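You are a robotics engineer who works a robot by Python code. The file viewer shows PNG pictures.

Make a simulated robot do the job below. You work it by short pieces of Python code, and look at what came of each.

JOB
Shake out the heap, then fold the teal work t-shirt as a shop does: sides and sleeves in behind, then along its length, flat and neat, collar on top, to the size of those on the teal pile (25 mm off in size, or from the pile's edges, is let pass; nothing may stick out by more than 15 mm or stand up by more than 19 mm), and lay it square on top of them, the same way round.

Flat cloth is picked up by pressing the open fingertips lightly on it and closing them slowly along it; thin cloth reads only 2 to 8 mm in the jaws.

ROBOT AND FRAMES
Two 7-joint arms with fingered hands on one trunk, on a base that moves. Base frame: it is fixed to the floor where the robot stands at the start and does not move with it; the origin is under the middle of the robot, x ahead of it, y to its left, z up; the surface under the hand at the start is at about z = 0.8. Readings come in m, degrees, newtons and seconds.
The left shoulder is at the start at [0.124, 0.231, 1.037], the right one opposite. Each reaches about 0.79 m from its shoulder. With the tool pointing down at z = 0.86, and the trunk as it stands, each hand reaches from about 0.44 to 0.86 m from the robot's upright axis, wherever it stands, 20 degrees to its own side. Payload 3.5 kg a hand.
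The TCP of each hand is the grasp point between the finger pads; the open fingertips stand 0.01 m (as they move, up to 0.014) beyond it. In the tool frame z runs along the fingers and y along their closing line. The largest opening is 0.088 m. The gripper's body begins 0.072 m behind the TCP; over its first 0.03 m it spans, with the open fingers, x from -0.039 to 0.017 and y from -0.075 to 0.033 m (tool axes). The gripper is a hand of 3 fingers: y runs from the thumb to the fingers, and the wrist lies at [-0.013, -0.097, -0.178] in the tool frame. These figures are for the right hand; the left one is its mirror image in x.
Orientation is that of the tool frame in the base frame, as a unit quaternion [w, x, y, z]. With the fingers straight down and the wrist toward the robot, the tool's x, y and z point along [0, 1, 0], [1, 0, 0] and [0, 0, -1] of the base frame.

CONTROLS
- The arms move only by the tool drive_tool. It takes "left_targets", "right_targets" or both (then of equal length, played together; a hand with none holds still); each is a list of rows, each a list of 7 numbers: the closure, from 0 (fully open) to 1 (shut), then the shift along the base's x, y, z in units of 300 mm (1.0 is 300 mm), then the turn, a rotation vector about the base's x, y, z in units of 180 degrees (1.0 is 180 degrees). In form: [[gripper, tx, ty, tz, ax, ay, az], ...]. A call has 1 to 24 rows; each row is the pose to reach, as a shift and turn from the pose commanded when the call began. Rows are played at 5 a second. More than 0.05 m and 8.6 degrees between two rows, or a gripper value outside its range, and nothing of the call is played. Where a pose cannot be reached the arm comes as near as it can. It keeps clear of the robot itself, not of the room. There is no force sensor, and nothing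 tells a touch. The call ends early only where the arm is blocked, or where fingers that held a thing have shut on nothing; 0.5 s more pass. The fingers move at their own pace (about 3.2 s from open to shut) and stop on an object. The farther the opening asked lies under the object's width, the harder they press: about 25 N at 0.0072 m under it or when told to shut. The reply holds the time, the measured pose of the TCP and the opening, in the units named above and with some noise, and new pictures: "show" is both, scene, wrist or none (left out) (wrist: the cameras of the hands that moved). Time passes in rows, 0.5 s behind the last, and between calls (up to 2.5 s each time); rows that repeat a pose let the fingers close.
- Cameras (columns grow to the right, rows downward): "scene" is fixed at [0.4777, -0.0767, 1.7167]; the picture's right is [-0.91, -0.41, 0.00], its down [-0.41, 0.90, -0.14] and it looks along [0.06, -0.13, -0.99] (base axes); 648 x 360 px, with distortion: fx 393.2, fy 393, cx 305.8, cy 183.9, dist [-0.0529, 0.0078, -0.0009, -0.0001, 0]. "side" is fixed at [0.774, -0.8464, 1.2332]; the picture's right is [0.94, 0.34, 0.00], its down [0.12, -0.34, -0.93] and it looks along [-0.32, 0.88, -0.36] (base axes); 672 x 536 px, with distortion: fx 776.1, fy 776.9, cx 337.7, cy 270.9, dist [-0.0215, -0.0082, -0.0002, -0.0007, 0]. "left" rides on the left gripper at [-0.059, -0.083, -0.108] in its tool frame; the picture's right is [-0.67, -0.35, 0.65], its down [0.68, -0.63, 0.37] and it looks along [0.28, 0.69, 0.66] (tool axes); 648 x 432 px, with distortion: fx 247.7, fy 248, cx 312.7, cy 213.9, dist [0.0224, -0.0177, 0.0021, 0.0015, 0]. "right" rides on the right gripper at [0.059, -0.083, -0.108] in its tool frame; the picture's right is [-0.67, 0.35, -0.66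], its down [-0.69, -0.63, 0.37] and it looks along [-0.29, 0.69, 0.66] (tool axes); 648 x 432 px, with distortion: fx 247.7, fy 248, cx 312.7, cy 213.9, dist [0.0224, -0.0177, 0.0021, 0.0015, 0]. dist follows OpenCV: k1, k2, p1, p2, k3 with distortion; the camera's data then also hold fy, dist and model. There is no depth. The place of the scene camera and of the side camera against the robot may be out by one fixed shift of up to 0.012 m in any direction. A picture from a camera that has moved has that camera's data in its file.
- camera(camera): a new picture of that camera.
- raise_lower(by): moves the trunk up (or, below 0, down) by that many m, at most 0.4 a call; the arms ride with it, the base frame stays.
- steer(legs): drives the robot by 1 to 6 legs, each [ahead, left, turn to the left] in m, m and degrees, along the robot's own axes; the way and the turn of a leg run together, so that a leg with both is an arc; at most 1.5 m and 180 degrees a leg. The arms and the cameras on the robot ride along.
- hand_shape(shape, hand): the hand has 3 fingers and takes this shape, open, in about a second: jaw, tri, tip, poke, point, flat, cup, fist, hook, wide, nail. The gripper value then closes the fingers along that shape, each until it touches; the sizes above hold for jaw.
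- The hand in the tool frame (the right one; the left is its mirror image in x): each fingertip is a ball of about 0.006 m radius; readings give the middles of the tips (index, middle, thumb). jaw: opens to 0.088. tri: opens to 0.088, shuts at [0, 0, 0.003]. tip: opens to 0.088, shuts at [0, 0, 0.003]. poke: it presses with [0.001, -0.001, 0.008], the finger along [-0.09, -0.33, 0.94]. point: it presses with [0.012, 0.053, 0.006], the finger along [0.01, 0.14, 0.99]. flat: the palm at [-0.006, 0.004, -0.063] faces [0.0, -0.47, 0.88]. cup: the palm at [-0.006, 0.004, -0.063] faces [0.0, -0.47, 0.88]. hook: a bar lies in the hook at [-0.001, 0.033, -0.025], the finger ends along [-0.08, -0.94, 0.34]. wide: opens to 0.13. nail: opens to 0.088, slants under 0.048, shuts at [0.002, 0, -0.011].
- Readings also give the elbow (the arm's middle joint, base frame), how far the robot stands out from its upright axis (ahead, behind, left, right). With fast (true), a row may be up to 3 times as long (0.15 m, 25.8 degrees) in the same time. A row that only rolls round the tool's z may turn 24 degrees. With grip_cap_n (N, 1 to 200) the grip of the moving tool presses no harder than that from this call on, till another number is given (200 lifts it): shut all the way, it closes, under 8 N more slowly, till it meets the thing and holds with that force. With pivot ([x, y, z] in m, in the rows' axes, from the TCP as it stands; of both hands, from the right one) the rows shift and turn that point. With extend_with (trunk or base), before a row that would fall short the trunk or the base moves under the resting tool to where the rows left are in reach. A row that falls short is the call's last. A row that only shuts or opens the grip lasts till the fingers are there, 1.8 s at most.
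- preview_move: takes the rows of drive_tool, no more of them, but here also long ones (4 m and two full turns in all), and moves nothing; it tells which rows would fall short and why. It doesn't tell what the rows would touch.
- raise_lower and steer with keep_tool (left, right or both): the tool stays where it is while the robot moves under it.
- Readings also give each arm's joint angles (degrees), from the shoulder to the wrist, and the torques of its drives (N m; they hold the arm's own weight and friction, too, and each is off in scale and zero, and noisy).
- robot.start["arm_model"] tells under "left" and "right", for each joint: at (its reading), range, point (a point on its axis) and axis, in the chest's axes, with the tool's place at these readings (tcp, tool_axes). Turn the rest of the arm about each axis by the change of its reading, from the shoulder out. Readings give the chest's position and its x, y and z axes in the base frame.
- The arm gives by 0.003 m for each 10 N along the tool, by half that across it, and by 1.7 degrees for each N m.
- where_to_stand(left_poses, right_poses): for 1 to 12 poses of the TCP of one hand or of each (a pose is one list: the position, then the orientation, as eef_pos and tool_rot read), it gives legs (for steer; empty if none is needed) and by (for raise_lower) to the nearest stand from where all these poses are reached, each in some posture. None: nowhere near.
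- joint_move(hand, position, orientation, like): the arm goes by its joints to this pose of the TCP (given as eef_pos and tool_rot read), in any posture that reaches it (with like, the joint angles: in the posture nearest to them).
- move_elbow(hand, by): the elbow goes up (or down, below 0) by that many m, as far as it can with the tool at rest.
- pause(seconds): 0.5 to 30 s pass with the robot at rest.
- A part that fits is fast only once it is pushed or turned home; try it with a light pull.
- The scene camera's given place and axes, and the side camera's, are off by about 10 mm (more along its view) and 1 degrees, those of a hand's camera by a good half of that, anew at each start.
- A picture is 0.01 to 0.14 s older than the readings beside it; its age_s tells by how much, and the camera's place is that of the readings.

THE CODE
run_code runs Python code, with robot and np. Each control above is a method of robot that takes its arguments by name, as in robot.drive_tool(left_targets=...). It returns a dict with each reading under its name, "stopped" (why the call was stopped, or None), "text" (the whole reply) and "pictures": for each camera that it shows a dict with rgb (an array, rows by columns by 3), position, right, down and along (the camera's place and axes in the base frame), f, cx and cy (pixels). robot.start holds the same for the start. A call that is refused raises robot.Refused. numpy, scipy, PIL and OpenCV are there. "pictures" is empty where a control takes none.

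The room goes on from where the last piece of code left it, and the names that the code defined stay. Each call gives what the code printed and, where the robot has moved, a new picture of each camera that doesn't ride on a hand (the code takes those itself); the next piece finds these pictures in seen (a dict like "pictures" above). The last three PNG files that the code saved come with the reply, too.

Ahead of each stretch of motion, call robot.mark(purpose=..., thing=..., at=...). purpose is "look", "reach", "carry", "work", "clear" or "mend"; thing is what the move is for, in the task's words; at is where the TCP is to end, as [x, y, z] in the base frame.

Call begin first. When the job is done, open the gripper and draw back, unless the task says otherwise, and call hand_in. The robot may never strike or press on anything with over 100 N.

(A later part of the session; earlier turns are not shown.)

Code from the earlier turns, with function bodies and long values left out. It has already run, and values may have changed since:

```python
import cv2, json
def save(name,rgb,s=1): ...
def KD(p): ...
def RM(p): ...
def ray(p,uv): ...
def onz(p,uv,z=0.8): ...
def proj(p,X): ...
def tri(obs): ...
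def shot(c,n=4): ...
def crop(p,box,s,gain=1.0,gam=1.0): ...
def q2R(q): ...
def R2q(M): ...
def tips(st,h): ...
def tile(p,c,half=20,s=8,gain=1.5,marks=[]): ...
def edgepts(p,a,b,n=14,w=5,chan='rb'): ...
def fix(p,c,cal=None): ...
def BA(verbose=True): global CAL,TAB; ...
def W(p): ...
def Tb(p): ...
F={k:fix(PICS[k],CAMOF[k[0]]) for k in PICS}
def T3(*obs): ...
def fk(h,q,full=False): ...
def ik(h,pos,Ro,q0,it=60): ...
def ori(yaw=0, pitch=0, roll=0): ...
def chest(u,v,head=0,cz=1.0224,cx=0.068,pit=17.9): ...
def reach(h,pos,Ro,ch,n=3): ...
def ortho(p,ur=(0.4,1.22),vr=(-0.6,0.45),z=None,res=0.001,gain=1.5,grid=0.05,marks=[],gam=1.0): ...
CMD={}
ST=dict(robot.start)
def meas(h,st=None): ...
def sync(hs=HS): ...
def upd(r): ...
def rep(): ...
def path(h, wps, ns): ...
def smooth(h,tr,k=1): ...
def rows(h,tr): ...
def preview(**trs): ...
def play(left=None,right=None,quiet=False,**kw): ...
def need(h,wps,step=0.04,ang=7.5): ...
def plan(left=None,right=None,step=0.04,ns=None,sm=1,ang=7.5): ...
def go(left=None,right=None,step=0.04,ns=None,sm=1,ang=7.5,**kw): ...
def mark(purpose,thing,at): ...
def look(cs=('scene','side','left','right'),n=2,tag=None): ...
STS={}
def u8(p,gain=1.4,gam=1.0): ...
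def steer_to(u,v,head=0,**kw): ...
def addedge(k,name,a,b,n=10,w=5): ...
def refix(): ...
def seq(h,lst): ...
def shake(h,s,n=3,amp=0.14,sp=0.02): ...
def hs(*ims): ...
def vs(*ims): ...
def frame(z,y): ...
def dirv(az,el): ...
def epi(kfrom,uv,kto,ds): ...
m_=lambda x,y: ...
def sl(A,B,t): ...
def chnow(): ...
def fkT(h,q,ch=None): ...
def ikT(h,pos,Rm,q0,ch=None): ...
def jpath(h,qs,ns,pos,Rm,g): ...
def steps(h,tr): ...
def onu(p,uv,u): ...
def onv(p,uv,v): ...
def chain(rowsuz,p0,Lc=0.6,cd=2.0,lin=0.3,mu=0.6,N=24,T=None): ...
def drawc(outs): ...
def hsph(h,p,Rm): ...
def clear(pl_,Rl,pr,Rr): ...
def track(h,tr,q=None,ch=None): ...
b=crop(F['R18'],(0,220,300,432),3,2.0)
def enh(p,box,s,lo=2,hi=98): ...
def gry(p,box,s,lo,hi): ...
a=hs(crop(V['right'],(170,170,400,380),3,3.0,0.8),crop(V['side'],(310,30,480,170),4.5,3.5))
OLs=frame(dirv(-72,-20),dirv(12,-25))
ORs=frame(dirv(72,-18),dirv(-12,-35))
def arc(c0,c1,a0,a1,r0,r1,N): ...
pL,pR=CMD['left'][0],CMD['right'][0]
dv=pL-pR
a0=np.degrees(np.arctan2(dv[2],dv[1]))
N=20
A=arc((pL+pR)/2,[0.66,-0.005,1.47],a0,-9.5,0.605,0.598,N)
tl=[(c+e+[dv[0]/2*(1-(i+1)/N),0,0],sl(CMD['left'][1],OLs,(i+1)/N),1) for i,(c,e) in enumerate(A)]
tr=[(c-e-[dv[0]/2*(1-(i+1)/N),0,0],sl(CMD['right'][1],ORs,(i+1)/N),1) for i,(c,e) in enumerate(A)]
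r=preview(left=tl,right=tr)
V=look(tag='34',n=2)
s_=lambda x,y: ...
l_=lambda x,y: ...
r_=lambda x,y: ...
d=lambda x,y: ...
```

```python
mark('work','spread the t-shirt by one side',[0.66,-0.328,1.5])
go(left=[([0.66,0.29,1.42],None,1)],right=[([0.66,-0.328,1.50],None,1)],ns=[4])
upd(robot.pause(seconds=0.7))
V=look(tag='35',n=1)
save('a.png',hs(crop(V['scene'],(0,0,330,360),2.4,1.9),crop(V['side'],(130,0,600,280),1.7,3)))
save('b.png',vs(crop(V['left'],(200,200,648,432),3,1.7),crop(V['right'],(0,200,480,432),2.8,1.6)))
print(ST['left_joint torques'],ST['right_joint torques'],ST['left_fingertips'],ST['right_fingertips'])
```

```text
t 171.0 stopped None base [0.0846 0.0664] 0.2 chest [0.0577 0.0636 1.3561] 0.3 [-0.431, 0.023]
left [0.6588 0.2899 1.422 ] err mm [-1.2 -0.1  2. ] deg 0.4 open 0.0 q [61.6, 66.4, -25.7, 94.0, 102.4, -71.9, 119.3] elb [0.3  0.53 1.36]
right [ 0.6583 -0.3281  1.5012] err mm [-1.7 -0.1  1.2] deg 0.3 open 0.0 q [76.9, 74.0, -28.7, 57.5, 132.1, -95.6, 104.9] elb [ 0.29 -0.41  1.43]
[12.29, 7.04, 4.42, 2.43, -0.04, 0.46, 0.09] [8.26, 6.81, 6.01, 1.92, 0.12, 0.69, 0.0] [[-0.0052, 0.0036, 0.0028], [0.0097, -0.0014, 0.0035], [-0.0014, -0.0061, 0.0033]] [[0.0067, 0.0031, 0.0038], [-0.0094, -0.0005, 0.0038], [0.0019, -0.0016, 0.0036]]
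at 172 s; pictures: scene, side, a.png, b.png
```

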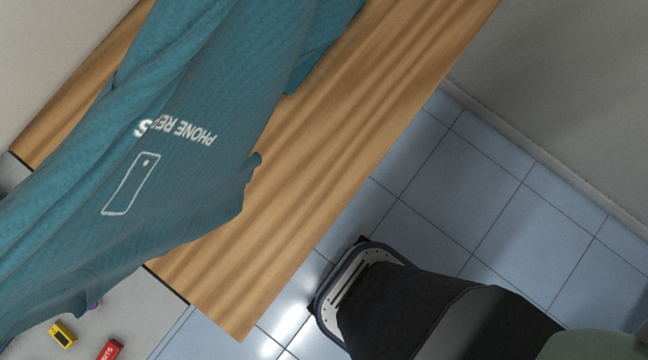

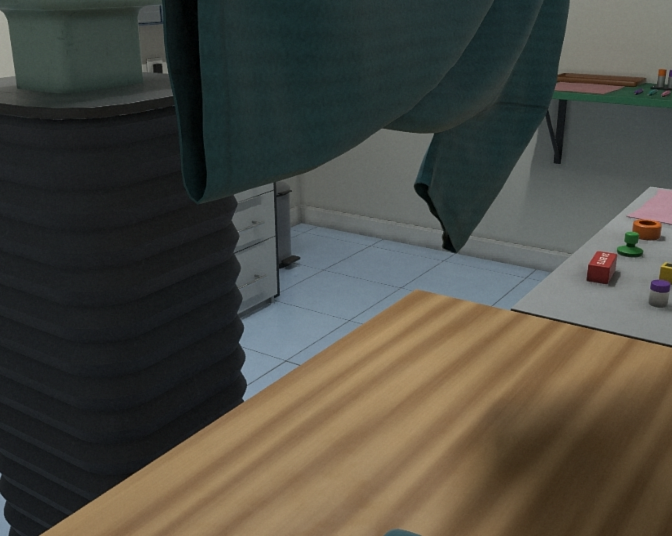

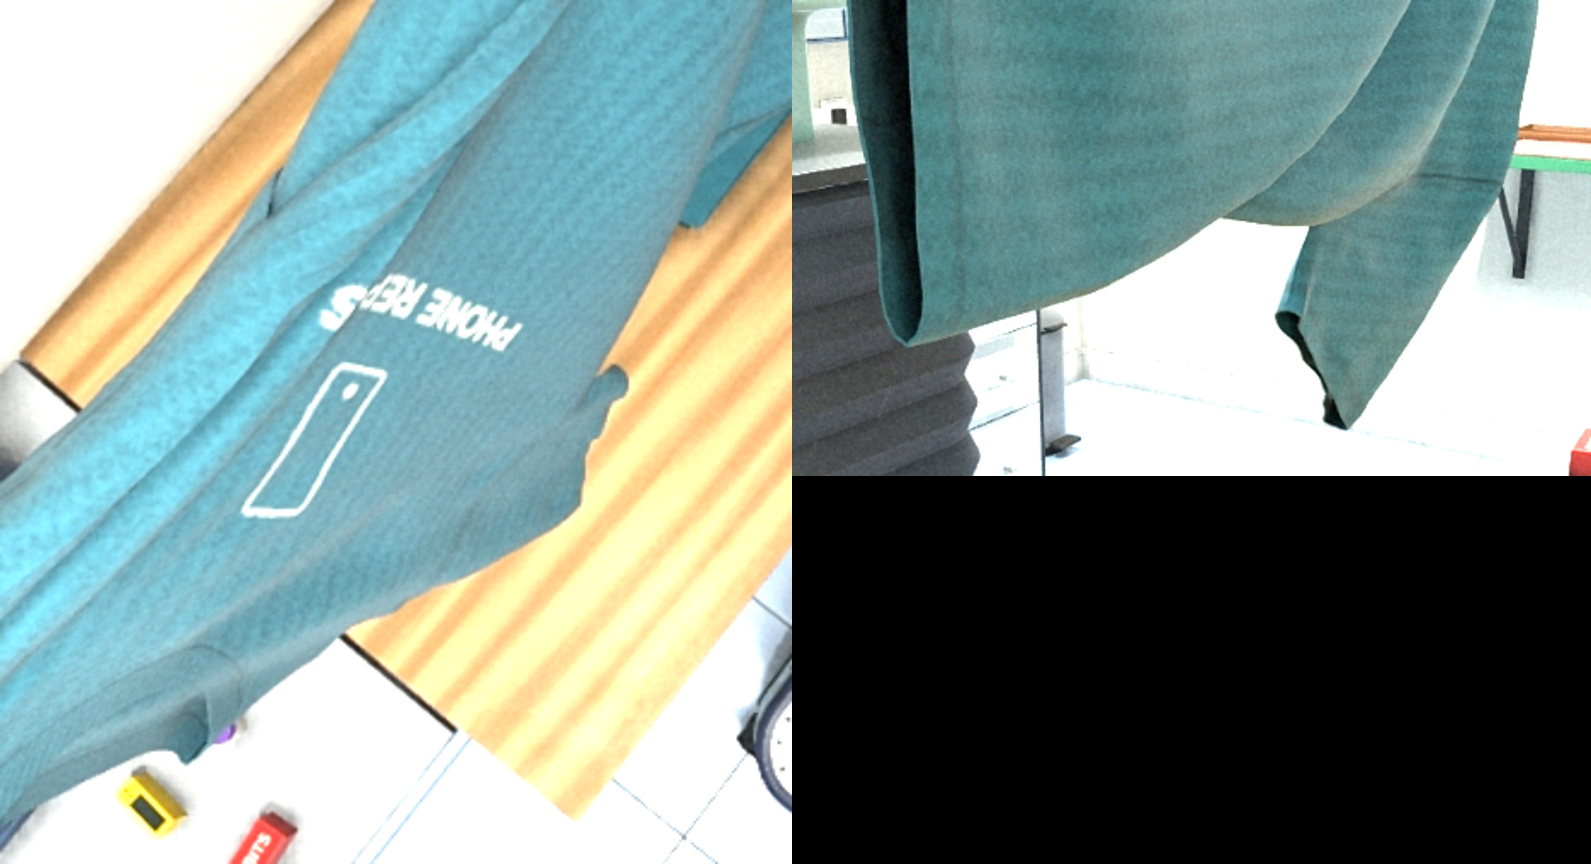

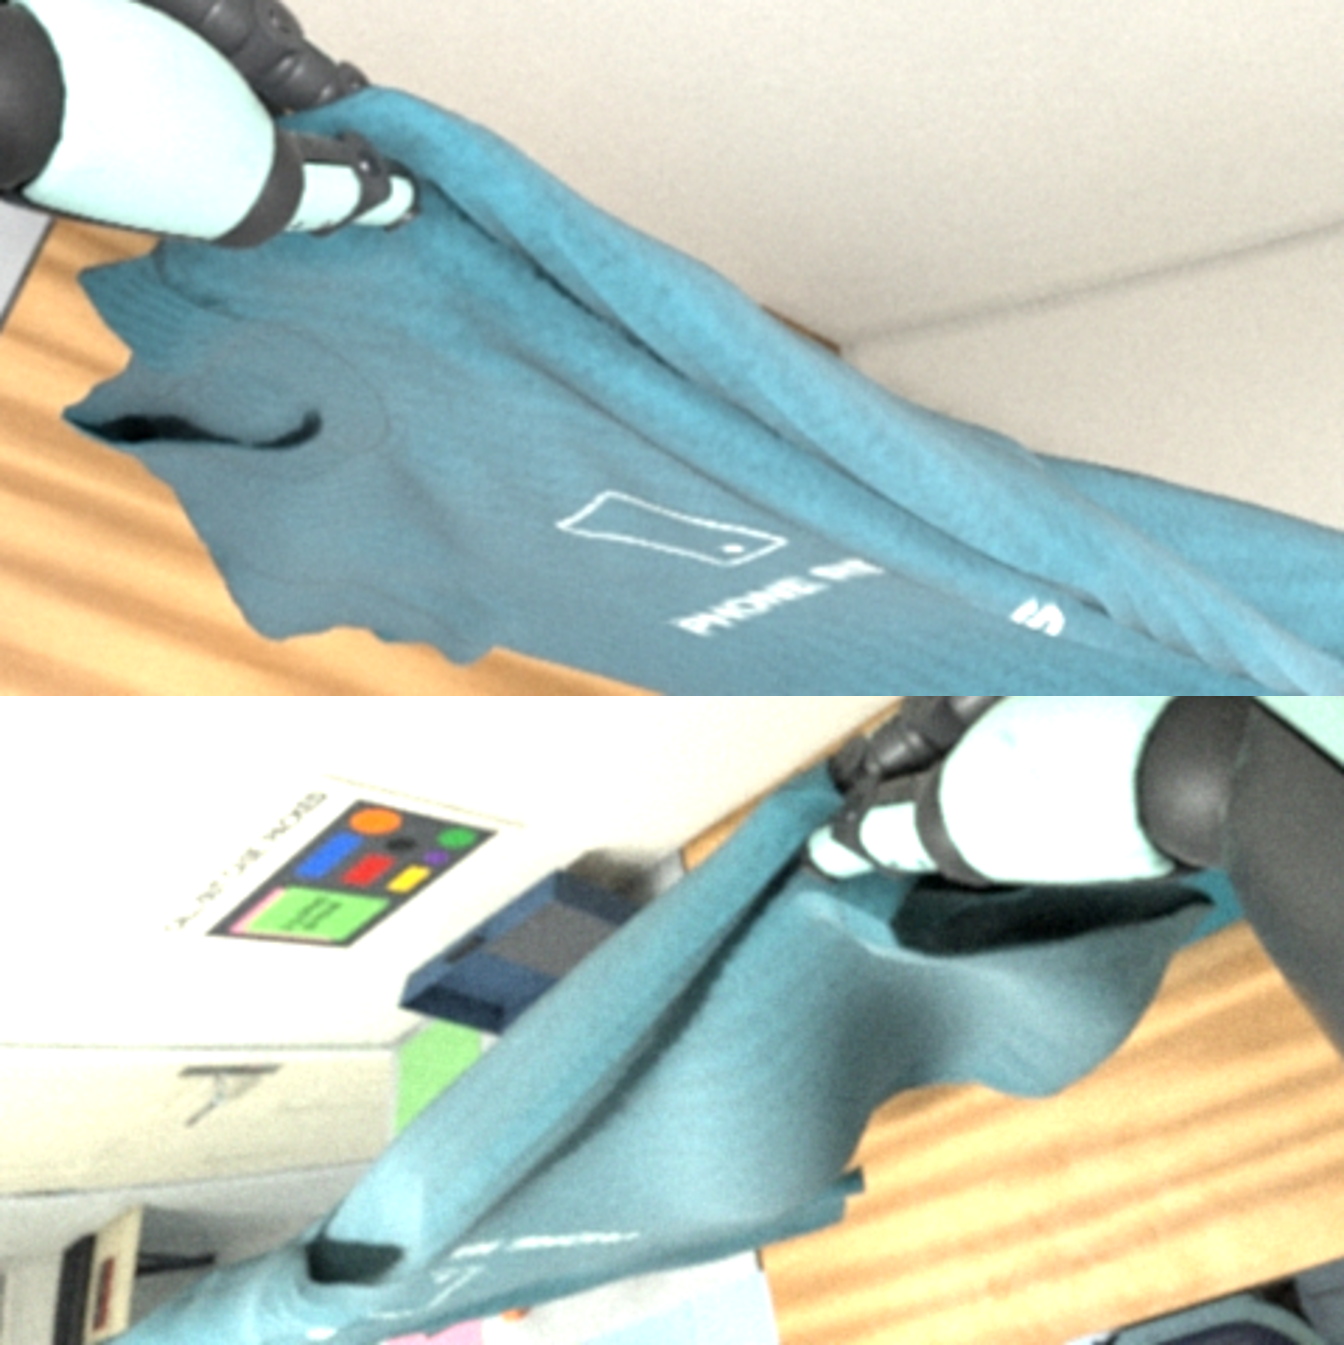

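```python
import inspect
rep()
```

```text
t 171.8 stopped None base [0.0846 0.0664] 0.2 chest [0.0576 0.0636 1.3561] 0.3 [-0.431, 0.023]
left [0.6587 0.2898 1.4221] err mm [-1.3 -0.2  2.1] deg 0.4 open 0.0 q [61.6, 66.4, -25.7, 94.0, 102.4, -71.9, 119.3] elb [0.3  0.53 1.36]
right [ 0.6582 -0.3281  1.5013] err mm [-1.8 -0.1  1.3] deg 0.2 open 0.0 q [76.9, 74.0, -28.7, 57.5, 132.1, -95.6, 104.9] elb [ 0.29 -0.41  1.43]
at 172 s; pictures: none, as the robot has not moved
```

```python
P=look(n=1,tag='36')
save('a.png',hs([u8(P['scene']['rgb']),u8(P['side']['rgb'])]) if True else None,1.3)
save('b.png',hs([u8(P['left']['rgb']),u8(P['right']['rgb'])]),1.2)
a=ortho(F['L21'],ur=(0.6,1.1),vr=(-0.65,-0.1),z=0.83,res=0.001)
b=ortho(F['L22'],ur=(0.6,1.1),vr=(-0.65,-0.1),z=0.83,res=0.001)
save('c.png',hs([a,b]),1.3)
print(list(F.keys()))
```

```text
Traceback (most recent call last):
  File "code74", line 2, in <module>
    save('a.png',hs([u8(P['scene']['rgb']),u8(P['side']['rgb'])]) if True else None,1.3)
                     ~~^^^^^^^^^^^^^^^^^^^
  File "code10", line 68, in u8
    def u8(p,gain=1.4,gam=1.0): return (255*(np.clip(p['rgb']*gain,0,255)/255)**gam).astype(np.uint8)
                                                     ~^^^^^^^
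IndexError: only integers, slices (`:`), ellipsis (`...`), numpy.newaxis (`None`) and integer or boolean arrays are valid indices
at 172 s; pictures: none, as the robot has not moved
```

```python
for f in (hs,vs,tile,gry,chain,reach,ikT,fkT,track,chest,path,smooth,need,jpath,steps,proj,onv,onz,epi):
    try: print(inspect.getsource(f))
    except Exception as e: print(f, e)
save('a.png',hs(u8(P['scene']),u8(P['side'])) if len(inspect.signature(hs).parameters)!=1 or 'a' in str(inspect.signature(hs)) and '*' in str(inspect.signature(hs)) else hs([u8(P['scene']),u8(P['side'])]),1.3)
print(list(F.keys()))
```

```text
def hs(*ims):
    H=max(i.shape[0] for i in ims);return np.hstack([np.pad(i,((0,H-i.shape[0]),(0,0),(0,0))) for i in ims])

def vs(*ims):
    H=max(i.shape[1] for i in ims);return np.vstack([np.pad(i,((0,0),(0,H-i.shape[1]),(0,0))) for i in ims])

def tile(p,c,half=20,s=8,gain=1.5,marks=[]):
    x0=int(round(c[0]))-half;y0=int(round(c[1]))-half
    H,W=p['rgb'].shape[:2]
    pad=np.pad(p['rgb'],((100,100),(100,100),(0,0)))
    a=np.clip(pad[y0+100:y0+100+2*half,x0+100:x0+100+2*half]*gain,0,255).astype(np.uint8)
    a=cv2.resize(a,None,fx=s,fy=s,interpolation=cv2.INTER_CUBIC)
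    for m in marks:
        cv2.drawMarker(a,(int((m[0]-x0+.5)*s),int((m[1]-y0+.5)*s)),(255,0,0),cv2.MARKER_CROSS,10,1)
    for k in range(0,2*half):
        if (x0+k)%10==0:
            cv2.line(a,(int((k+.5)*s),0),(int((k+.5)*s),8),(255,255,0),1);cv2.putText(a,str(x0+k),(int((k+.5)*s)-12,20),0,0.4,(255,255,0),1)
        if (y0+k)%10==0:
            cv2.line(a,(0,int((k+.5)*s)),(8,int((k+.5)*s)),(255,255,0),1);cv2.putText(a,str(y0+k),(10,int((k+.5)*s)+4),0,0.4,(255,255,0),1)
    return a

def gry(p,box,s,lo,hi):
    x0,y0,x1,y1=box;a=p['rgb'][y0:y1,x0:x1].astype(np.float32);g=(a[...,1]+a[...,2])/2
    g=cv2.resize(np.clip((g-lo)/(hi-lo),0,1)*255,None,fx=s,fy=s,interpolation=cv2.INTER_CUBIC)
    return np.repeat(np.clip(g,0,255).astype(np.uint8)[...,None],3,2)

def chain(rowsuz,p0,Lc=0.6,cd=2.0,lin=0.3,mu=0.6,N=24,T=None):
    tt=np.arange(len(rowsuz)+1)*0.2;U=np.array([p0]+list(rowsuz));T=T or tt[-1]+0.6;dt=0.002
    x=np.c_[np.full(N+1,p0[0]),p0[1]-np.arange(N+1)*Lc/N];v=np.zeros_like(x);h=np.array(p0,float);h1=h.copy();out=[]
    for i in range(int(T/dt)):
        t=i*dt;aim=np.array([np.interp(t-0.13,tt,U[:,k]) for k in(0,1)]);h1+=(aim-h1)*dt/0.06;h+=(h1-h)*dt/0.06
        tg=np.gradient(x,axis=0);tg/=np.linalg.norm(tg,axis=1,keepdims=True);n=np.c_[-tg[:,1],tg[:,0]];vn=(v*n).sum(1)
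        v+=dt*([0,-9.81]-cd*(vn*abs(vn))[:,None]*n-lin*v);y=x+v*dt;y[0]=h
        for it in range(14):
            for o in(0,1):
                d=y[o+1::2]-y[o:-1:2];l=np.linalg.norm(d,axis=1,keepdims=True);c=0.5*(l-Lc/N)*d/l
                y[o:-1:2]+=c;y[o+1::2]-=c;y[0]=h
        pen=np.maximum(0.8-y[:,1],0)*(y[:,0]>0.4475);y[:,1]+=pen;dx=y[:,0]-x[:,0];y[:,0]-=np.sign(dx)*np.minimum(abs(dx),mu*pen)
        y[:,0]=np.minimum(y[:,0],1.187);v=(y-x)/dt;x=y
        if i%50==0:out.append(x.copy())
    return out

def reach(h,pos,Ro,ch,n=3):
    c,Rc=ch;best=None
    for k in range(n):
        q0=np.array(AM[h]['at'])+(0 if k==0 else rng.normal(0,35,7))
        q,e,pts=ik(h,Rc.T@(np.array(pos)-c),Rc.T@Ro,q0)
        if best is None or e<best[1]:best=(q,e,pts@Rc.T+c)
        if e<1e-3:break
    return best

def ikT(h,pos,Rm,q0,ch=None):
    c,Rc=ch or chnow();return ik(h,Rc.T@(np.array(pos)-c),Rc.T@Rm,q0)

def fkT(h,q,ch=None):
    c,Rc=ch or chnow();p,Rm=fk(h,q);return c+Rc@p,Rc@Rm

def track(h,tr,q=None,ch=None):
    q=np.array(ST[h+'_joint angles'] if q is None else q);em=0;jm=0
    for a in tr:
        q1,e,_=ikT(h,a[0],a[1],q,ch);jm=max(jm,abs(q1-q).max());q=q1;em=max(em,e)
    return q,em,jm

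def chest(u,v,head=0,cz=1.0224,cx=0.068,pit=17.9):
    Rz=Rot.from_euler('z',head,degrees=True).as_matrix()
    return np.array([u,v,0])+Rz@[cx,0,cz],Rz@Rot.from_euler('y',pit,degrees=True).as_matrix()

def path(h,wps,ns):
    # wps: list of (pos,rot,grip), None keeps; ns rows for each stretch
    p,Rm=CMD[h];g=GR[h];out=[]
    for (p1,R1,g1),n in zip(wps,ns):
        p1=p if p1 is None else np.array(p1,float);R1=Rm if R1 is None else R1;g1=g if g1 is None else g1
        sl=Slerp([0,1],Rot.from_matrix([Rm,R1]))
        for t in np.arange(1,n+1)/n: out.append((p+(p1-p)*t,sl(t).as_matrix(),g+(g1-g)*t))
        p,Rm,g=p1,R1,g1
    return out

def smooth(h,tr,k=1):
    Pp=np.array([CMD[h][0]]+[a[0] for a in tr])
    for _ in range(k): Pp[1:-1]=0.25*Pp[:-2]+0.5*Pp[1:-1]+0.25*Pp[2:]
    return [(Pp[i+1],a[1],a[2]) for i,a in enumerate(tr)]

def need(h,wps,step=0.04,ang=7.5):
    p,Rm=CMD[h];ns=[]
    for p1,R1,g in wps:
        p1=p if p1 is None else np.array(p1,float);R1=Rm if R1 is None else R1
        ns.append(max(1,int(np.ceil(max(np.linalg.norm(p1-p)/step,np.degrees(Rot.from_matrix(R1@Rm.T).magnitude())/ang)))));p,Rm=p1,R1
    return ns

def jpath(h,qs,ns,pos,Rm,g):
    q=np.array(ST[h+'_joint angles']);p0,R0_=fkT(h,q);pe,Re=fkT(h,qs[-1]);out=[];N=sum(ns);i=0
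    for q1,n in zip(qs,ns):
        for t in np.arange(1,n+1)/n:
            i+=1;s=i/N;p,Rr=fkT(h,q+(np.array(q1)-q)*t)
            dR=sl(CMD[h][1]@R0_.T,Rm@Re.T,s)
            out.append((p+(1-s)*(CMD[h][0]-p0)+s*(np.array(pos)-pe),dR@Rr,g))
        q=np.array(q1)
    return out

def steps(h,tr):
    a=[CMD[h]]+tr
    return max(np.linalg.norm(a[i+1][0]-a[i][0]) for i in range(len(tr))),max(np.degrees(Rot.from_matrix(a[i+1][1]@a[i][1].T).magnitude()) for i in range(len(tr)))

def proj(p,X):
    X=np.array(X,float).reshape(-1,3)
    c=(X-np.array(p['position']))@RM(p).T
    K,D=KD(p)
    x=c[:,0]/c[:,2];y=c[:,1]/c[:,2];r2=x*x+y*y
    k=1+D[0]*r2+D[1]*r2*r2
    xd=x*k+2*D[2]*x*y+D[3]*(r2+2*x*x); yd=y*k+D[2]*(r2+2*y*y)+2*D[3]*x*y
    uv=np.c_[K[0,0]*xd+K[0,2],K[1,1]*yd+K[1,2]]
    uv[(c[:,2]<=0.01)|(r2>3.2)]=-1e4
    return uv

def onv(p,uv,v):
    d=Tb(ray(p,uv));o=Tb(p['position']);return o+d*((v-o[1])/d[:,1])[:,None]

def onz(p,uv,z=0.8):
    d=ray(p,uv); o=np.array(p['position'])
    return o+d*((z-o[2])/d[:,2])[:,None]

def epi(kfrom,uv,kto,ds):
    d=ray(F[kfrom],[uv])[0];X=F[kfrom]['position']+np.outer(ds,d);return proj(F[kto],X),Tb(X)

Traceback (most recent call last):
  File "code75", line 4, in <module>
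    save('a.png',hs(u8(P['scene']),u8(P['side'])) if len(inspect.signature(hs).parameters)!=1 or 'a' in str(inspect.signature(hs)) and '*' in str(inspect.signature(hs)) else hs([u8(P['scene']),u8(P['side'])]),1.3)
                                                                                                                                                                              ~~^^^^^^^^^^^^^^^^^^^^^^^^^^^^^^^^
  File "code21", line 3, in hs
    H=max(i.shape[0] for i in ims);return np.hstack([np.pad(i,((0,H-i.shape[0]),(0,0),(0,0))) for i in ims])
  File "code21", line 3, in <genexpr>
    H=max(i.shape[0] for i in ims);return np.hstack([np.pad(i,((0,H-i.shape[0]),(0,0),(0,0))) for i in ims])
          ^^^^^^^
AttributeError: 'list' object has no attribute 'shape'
at 172 s; pictures: none, as the robot has not moved
```

```python
save('a.png',hs(u8(P['scene']),u8(P['side'])),1.3)
save('b.png',hs(u8(P['left']),u8(P['right'])),1.2)
a=ortho(F['L21'],ur=(0.6,1.1),vr=(-0.65,-0.1),z=0.83,res=0.001)
b=ortho(F['L22'],ur=(0.6,1.1),vr=(-0.65,-0.1),z=0.83,res=0.001)
save('c.png',hs(a,b),1.3)
print(list(F.keys()))
```

```text
['S0', 'D0', 'L0', 'R0', 'S1', 'D1', 'L1', 'R1', 'S2', 'D2', 'L2', 'R2', 'S3', 'D3', 'L3', 'R3', 'S4', 'D4', 'L4', 'R4', 'S5', 'D5', 'L5', 'R5', 'S6', 'D6', 'L6', 'R6', 'S7', 'D7', 'L7', 'R7', 'S8', 'D8', 'R8', 'S9', 'D9', 'L9', 'R9', 'S10', 'L10', 'D10', 'S11', 'L11', 'D11', 'S12', 'L12', 'D12', 'S13', 'L13', 'D13', 'S14', 'D14', 'L14', 'R14', 'S15', 'D15', 'S16', 'D16', 'L16', 'R16', 'S17', 'D17', 'L17', 'R17', 'S18', 'D18', 'L18', 'R18', 'L19', 'R19', 'L20', 'R20', 'S21', 'D21', 'L21', 'R21', 'S22', 'D22', 'L22', 'R22', 'D23', 'R23', 'D24', 'R24', 'D25', 'R25', 'D26', 'R26', 'D27', 'R27', 'D28', 'R28', 'D29', 'R29', 'D30', 'R30', 'D31', 'R31', 'D32',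 'R32', 'S33', 'D33', 'L33', 'R33', 'S34', 'D34', 'L34', 'R34', 'S35', 'D35', 'L35', 'R35', 'S36', 'D36', 'L36', 'R36']
at 172 s; pictures: a.png, b.png, c.png
```

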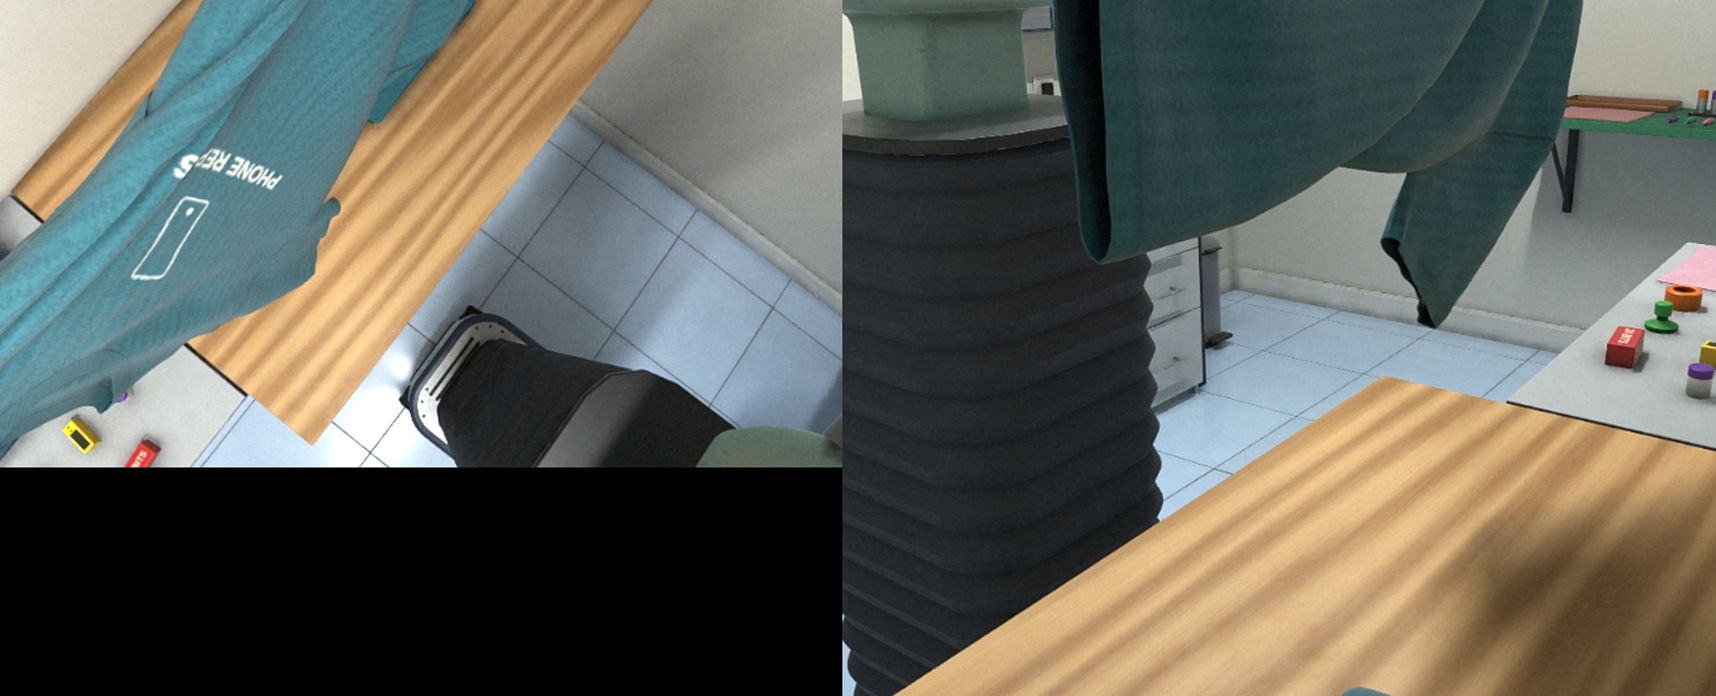

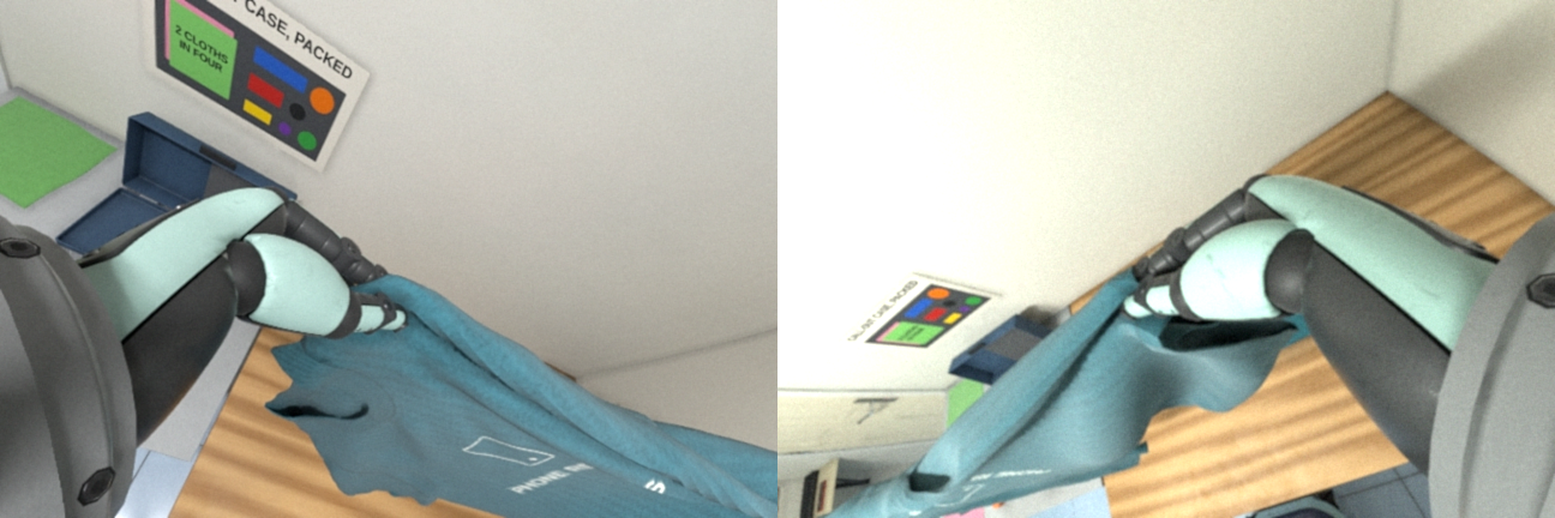

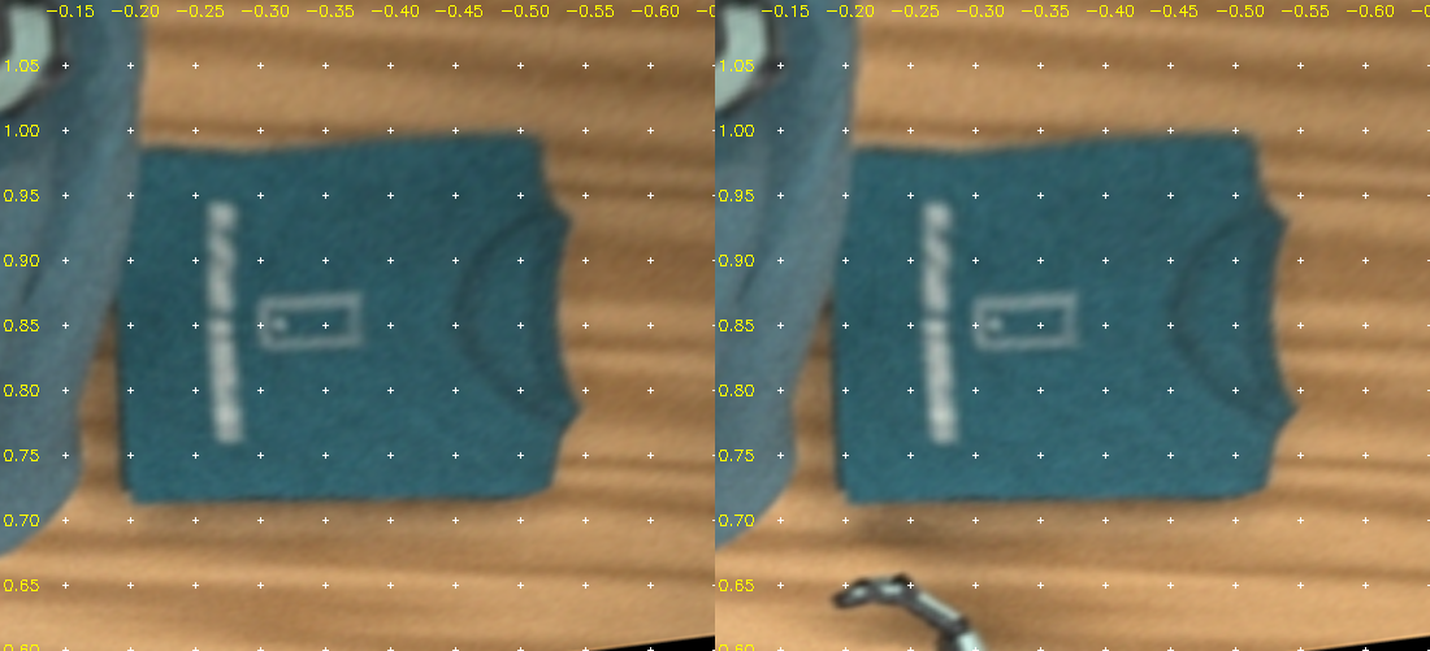

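```python
pl_,pr_=meas('left')[0],meas('right')[0]
def over(key,curves,gain=1.5,s=2.0,gam=0.9):
    a=np.ascontiguousarray(cv2.resize(u8(F[key],gain,gam),None,fx=s,fy=s,interpolation=cv2.INTER_CUBIC))
    cols=[(255,0,0),(255,255,0),(255,0,255),(0,255,0),(255,128,0),(255,255,255)]
    for i,X in enumerate(curves):
        uv=proj(F[key],W(np.array(X,float).reshape(-1,3)))
        for q in uv:
            if q[0]>-1000: cv2.circle(a,(int((q[0]+.5)*s),int((q[1]+.5)*s)),2,cols[i%6],-1)
    return a
t=np.linspace(0,1,21)[:,None]
cur=[pl_+(pr_-pl_)*t-np.array([0,0,s_])*4*t*(1-t) for s_ in (0,0.04,0.08,0.12)]
save('a.png',over('L36',cur));save('b.png',over('R36',cur));save('c.png',over('S36',cur))
for k,s in STS.items(): print(k,np.round(Tb(s['chest position'])-Tb([*s['robot x, y, heading'][:2],0]),3),round(np.degrees(np.arcsin(-s['chest axes'][0][2])),1),s['trunk travel left (down, up)'])
```

```text
1 [ 0.064 -0.003  1.022] 17.9 [-0.111, 0.343]
2 [ 0.065 -0.002  1.022] 18.0 [-0.111, 0.343]
3 [ 0.064 -0.002  1.023] 17.9 [-0.111, 0.343]
4 [-0.026 -0.002  1.357] 0.3 [-0.431, 0.023]
5 [-0.027 -0.003  1.357] 0.2 [-0.431, 0.023]
6 [-0.027 -0.002  1.357] 0.3 [-0.431, 0.023]
7 [-0.028 -0.004  1.357] 0.2 [-0.431, 0.023]
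8 [-0.027 -0.002  1.357] 0.3 [-0.431, 0.023]
9 [-0.028 -0.001  1.358] 0.2 [-0.431, 0.023]
10 [-0.027 -0.001  1.358] 0.3 [-0.431, 0.023]
11 [-0.027 -0.002  1.358] 0.3 [-0.431, 0.023]
12 [-0.027 -0.002  1.358] 0.3 [-0.431, 0.023]
13 [-0.027 -0.004  1.358] 0.3 [-0.431, 0.023]
14 [-0.027 -0.002  1.358] 0.3 [-0.431, 0.023]
15 [-0.026 -0.002  1.358] 0.3 [-0.431, 0.023]
16 [-0.027 -0.001  1.358] 0.3 [-0.431, 0.023]
17 [-0.027 -0.001  1.358] 0.3 [-0.431, 0.023]
18 [-0.027 -0.001  1.358] 0.3 [-0.431, 0.023]
19 [-0.026 -0.002  1.358] 0.3 [-0.431, 0.023]
20 [-0.026 -0.002  1.357] 0.3 [-0.431, 0.023]
21 [-0.027 -0.004  1.357] 0.3 [-0.431, 0.023]
22 [-0.027 -0.003  1.358] 0.2 [-0.431, 0.023]
23 [-0.027 -0.003  1.358] 0.2 [-0.431, 0.023]
24 [-0.028 -0.002  1.357] 0.2 [-0.431, 0.023]
25 [-0.028 -0.002  1.357] 0.2 [-0.431, 0.023]
26 [-0.028 -0.002  1.358] 0.2 [-0.431, 0.023]
27 [-0.028 -0.002  1.358] 0.2 [-0.431, 0.023]
28 [-0.028 -0.002  1.358] 0.2 [-0.431, 0.023]
29 [-0.028 -0.002  1.358] 0.2 [-0.431, 0.023]
30 [-0.028 -0.002  1.358] 0.2 [-0.431, 0.023]
31 [-0.028 -0.002  1.358] 0.2 [-0.431, 0.023]
32 [-0.028 -0.004  1.357] 0.2 [-0.431, 0.023]
33 [-0.027 -0.002  1.356] 0.3 [-0.431, 0.023]
34 [-0.027 -0.003  1.356] 0.3 [-0.431, 0.023]
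35 [-0.027 -0.003  1.356] 0.3 [-0.431, 0.023]
36 [-0.027 -0.003  1.356] 0.3 [-0.431, 0.023]
at 172 s; pictures: a.png, b.png, c.png
```

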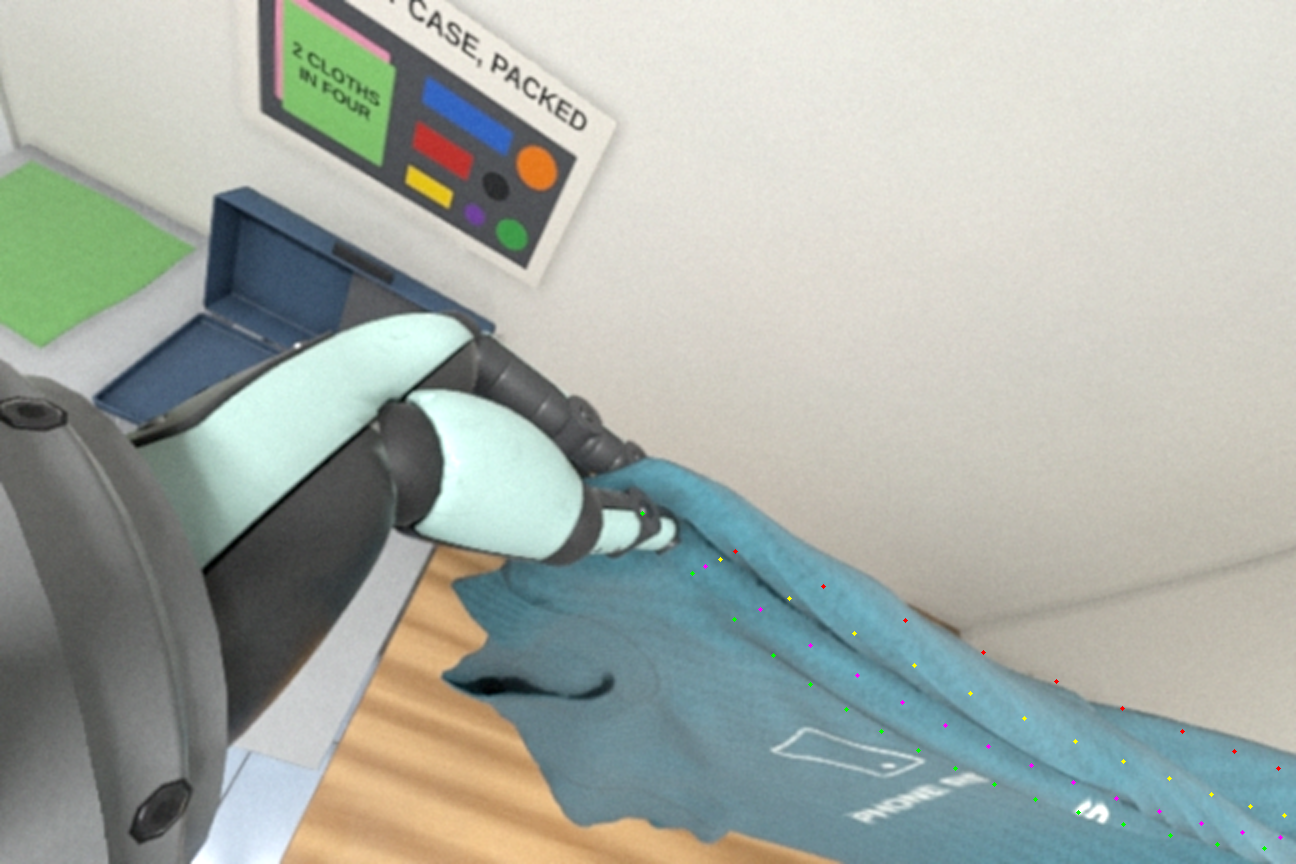

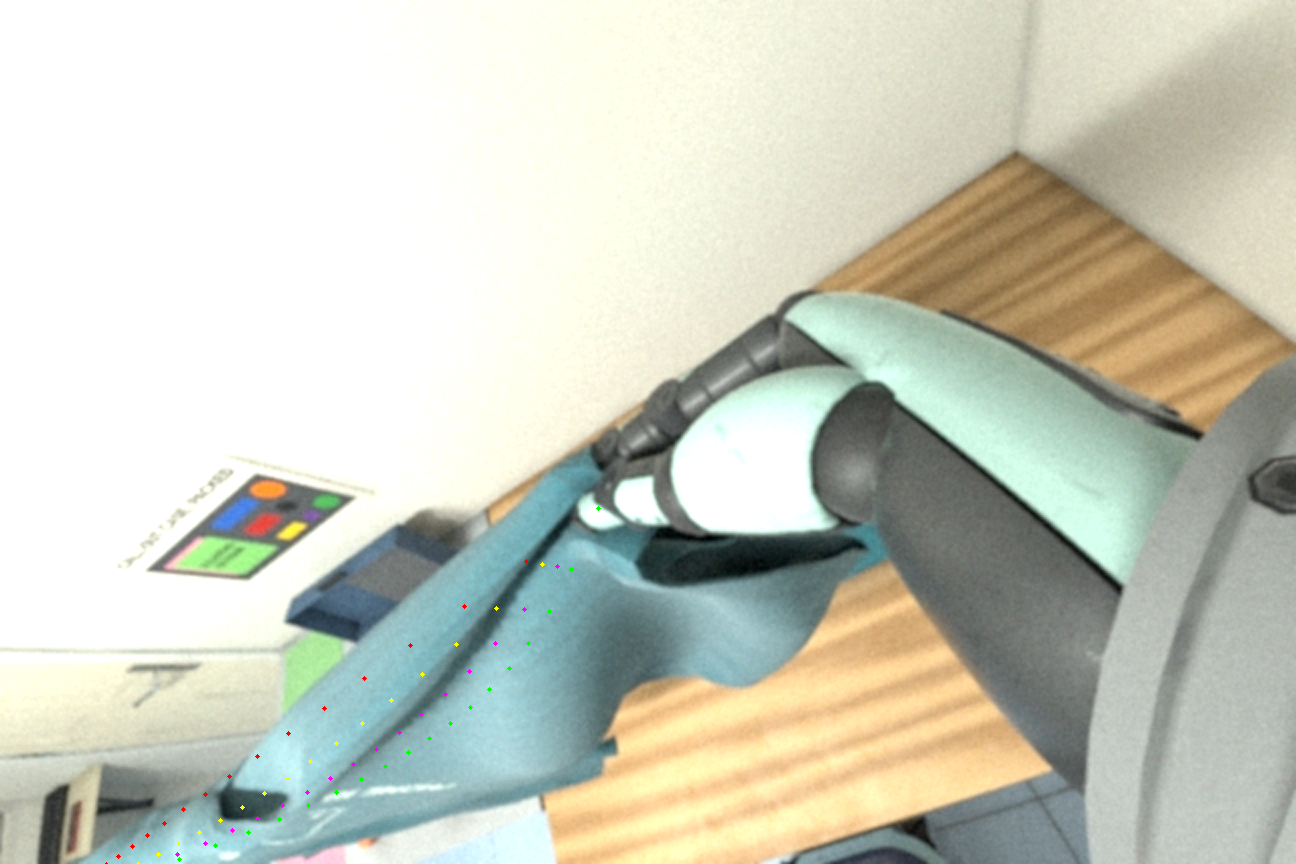

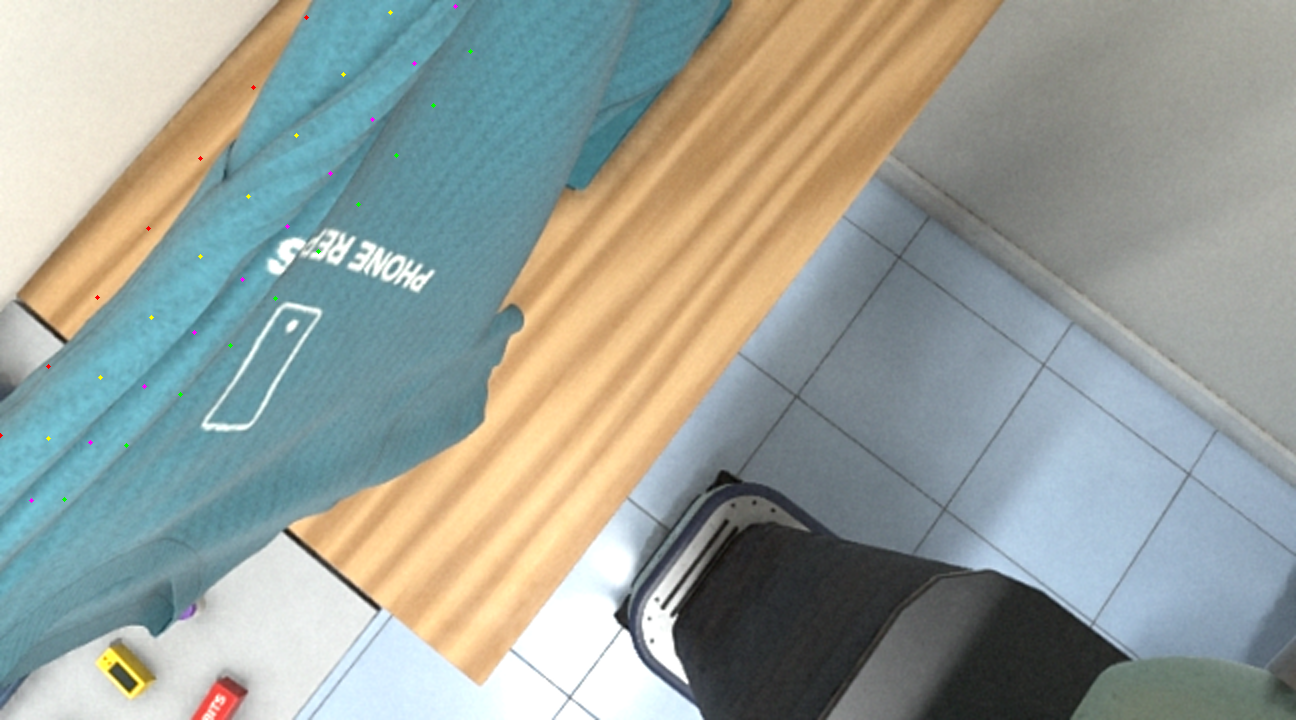

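```python
P=look(cs=('scene','left','right'),n=4,tag='36')
save('a.png',crop(F['R36'],(20,200,340,432),4,1.2))
save('b.png',crop(F['L36'],(280,200,648,432),3.6,1.7))
save('c.png',crop(F['S36'],(0,0,380,360),3,1.5))
```

```text
at 172 s; pictures: a.png, b.png, c.png
```

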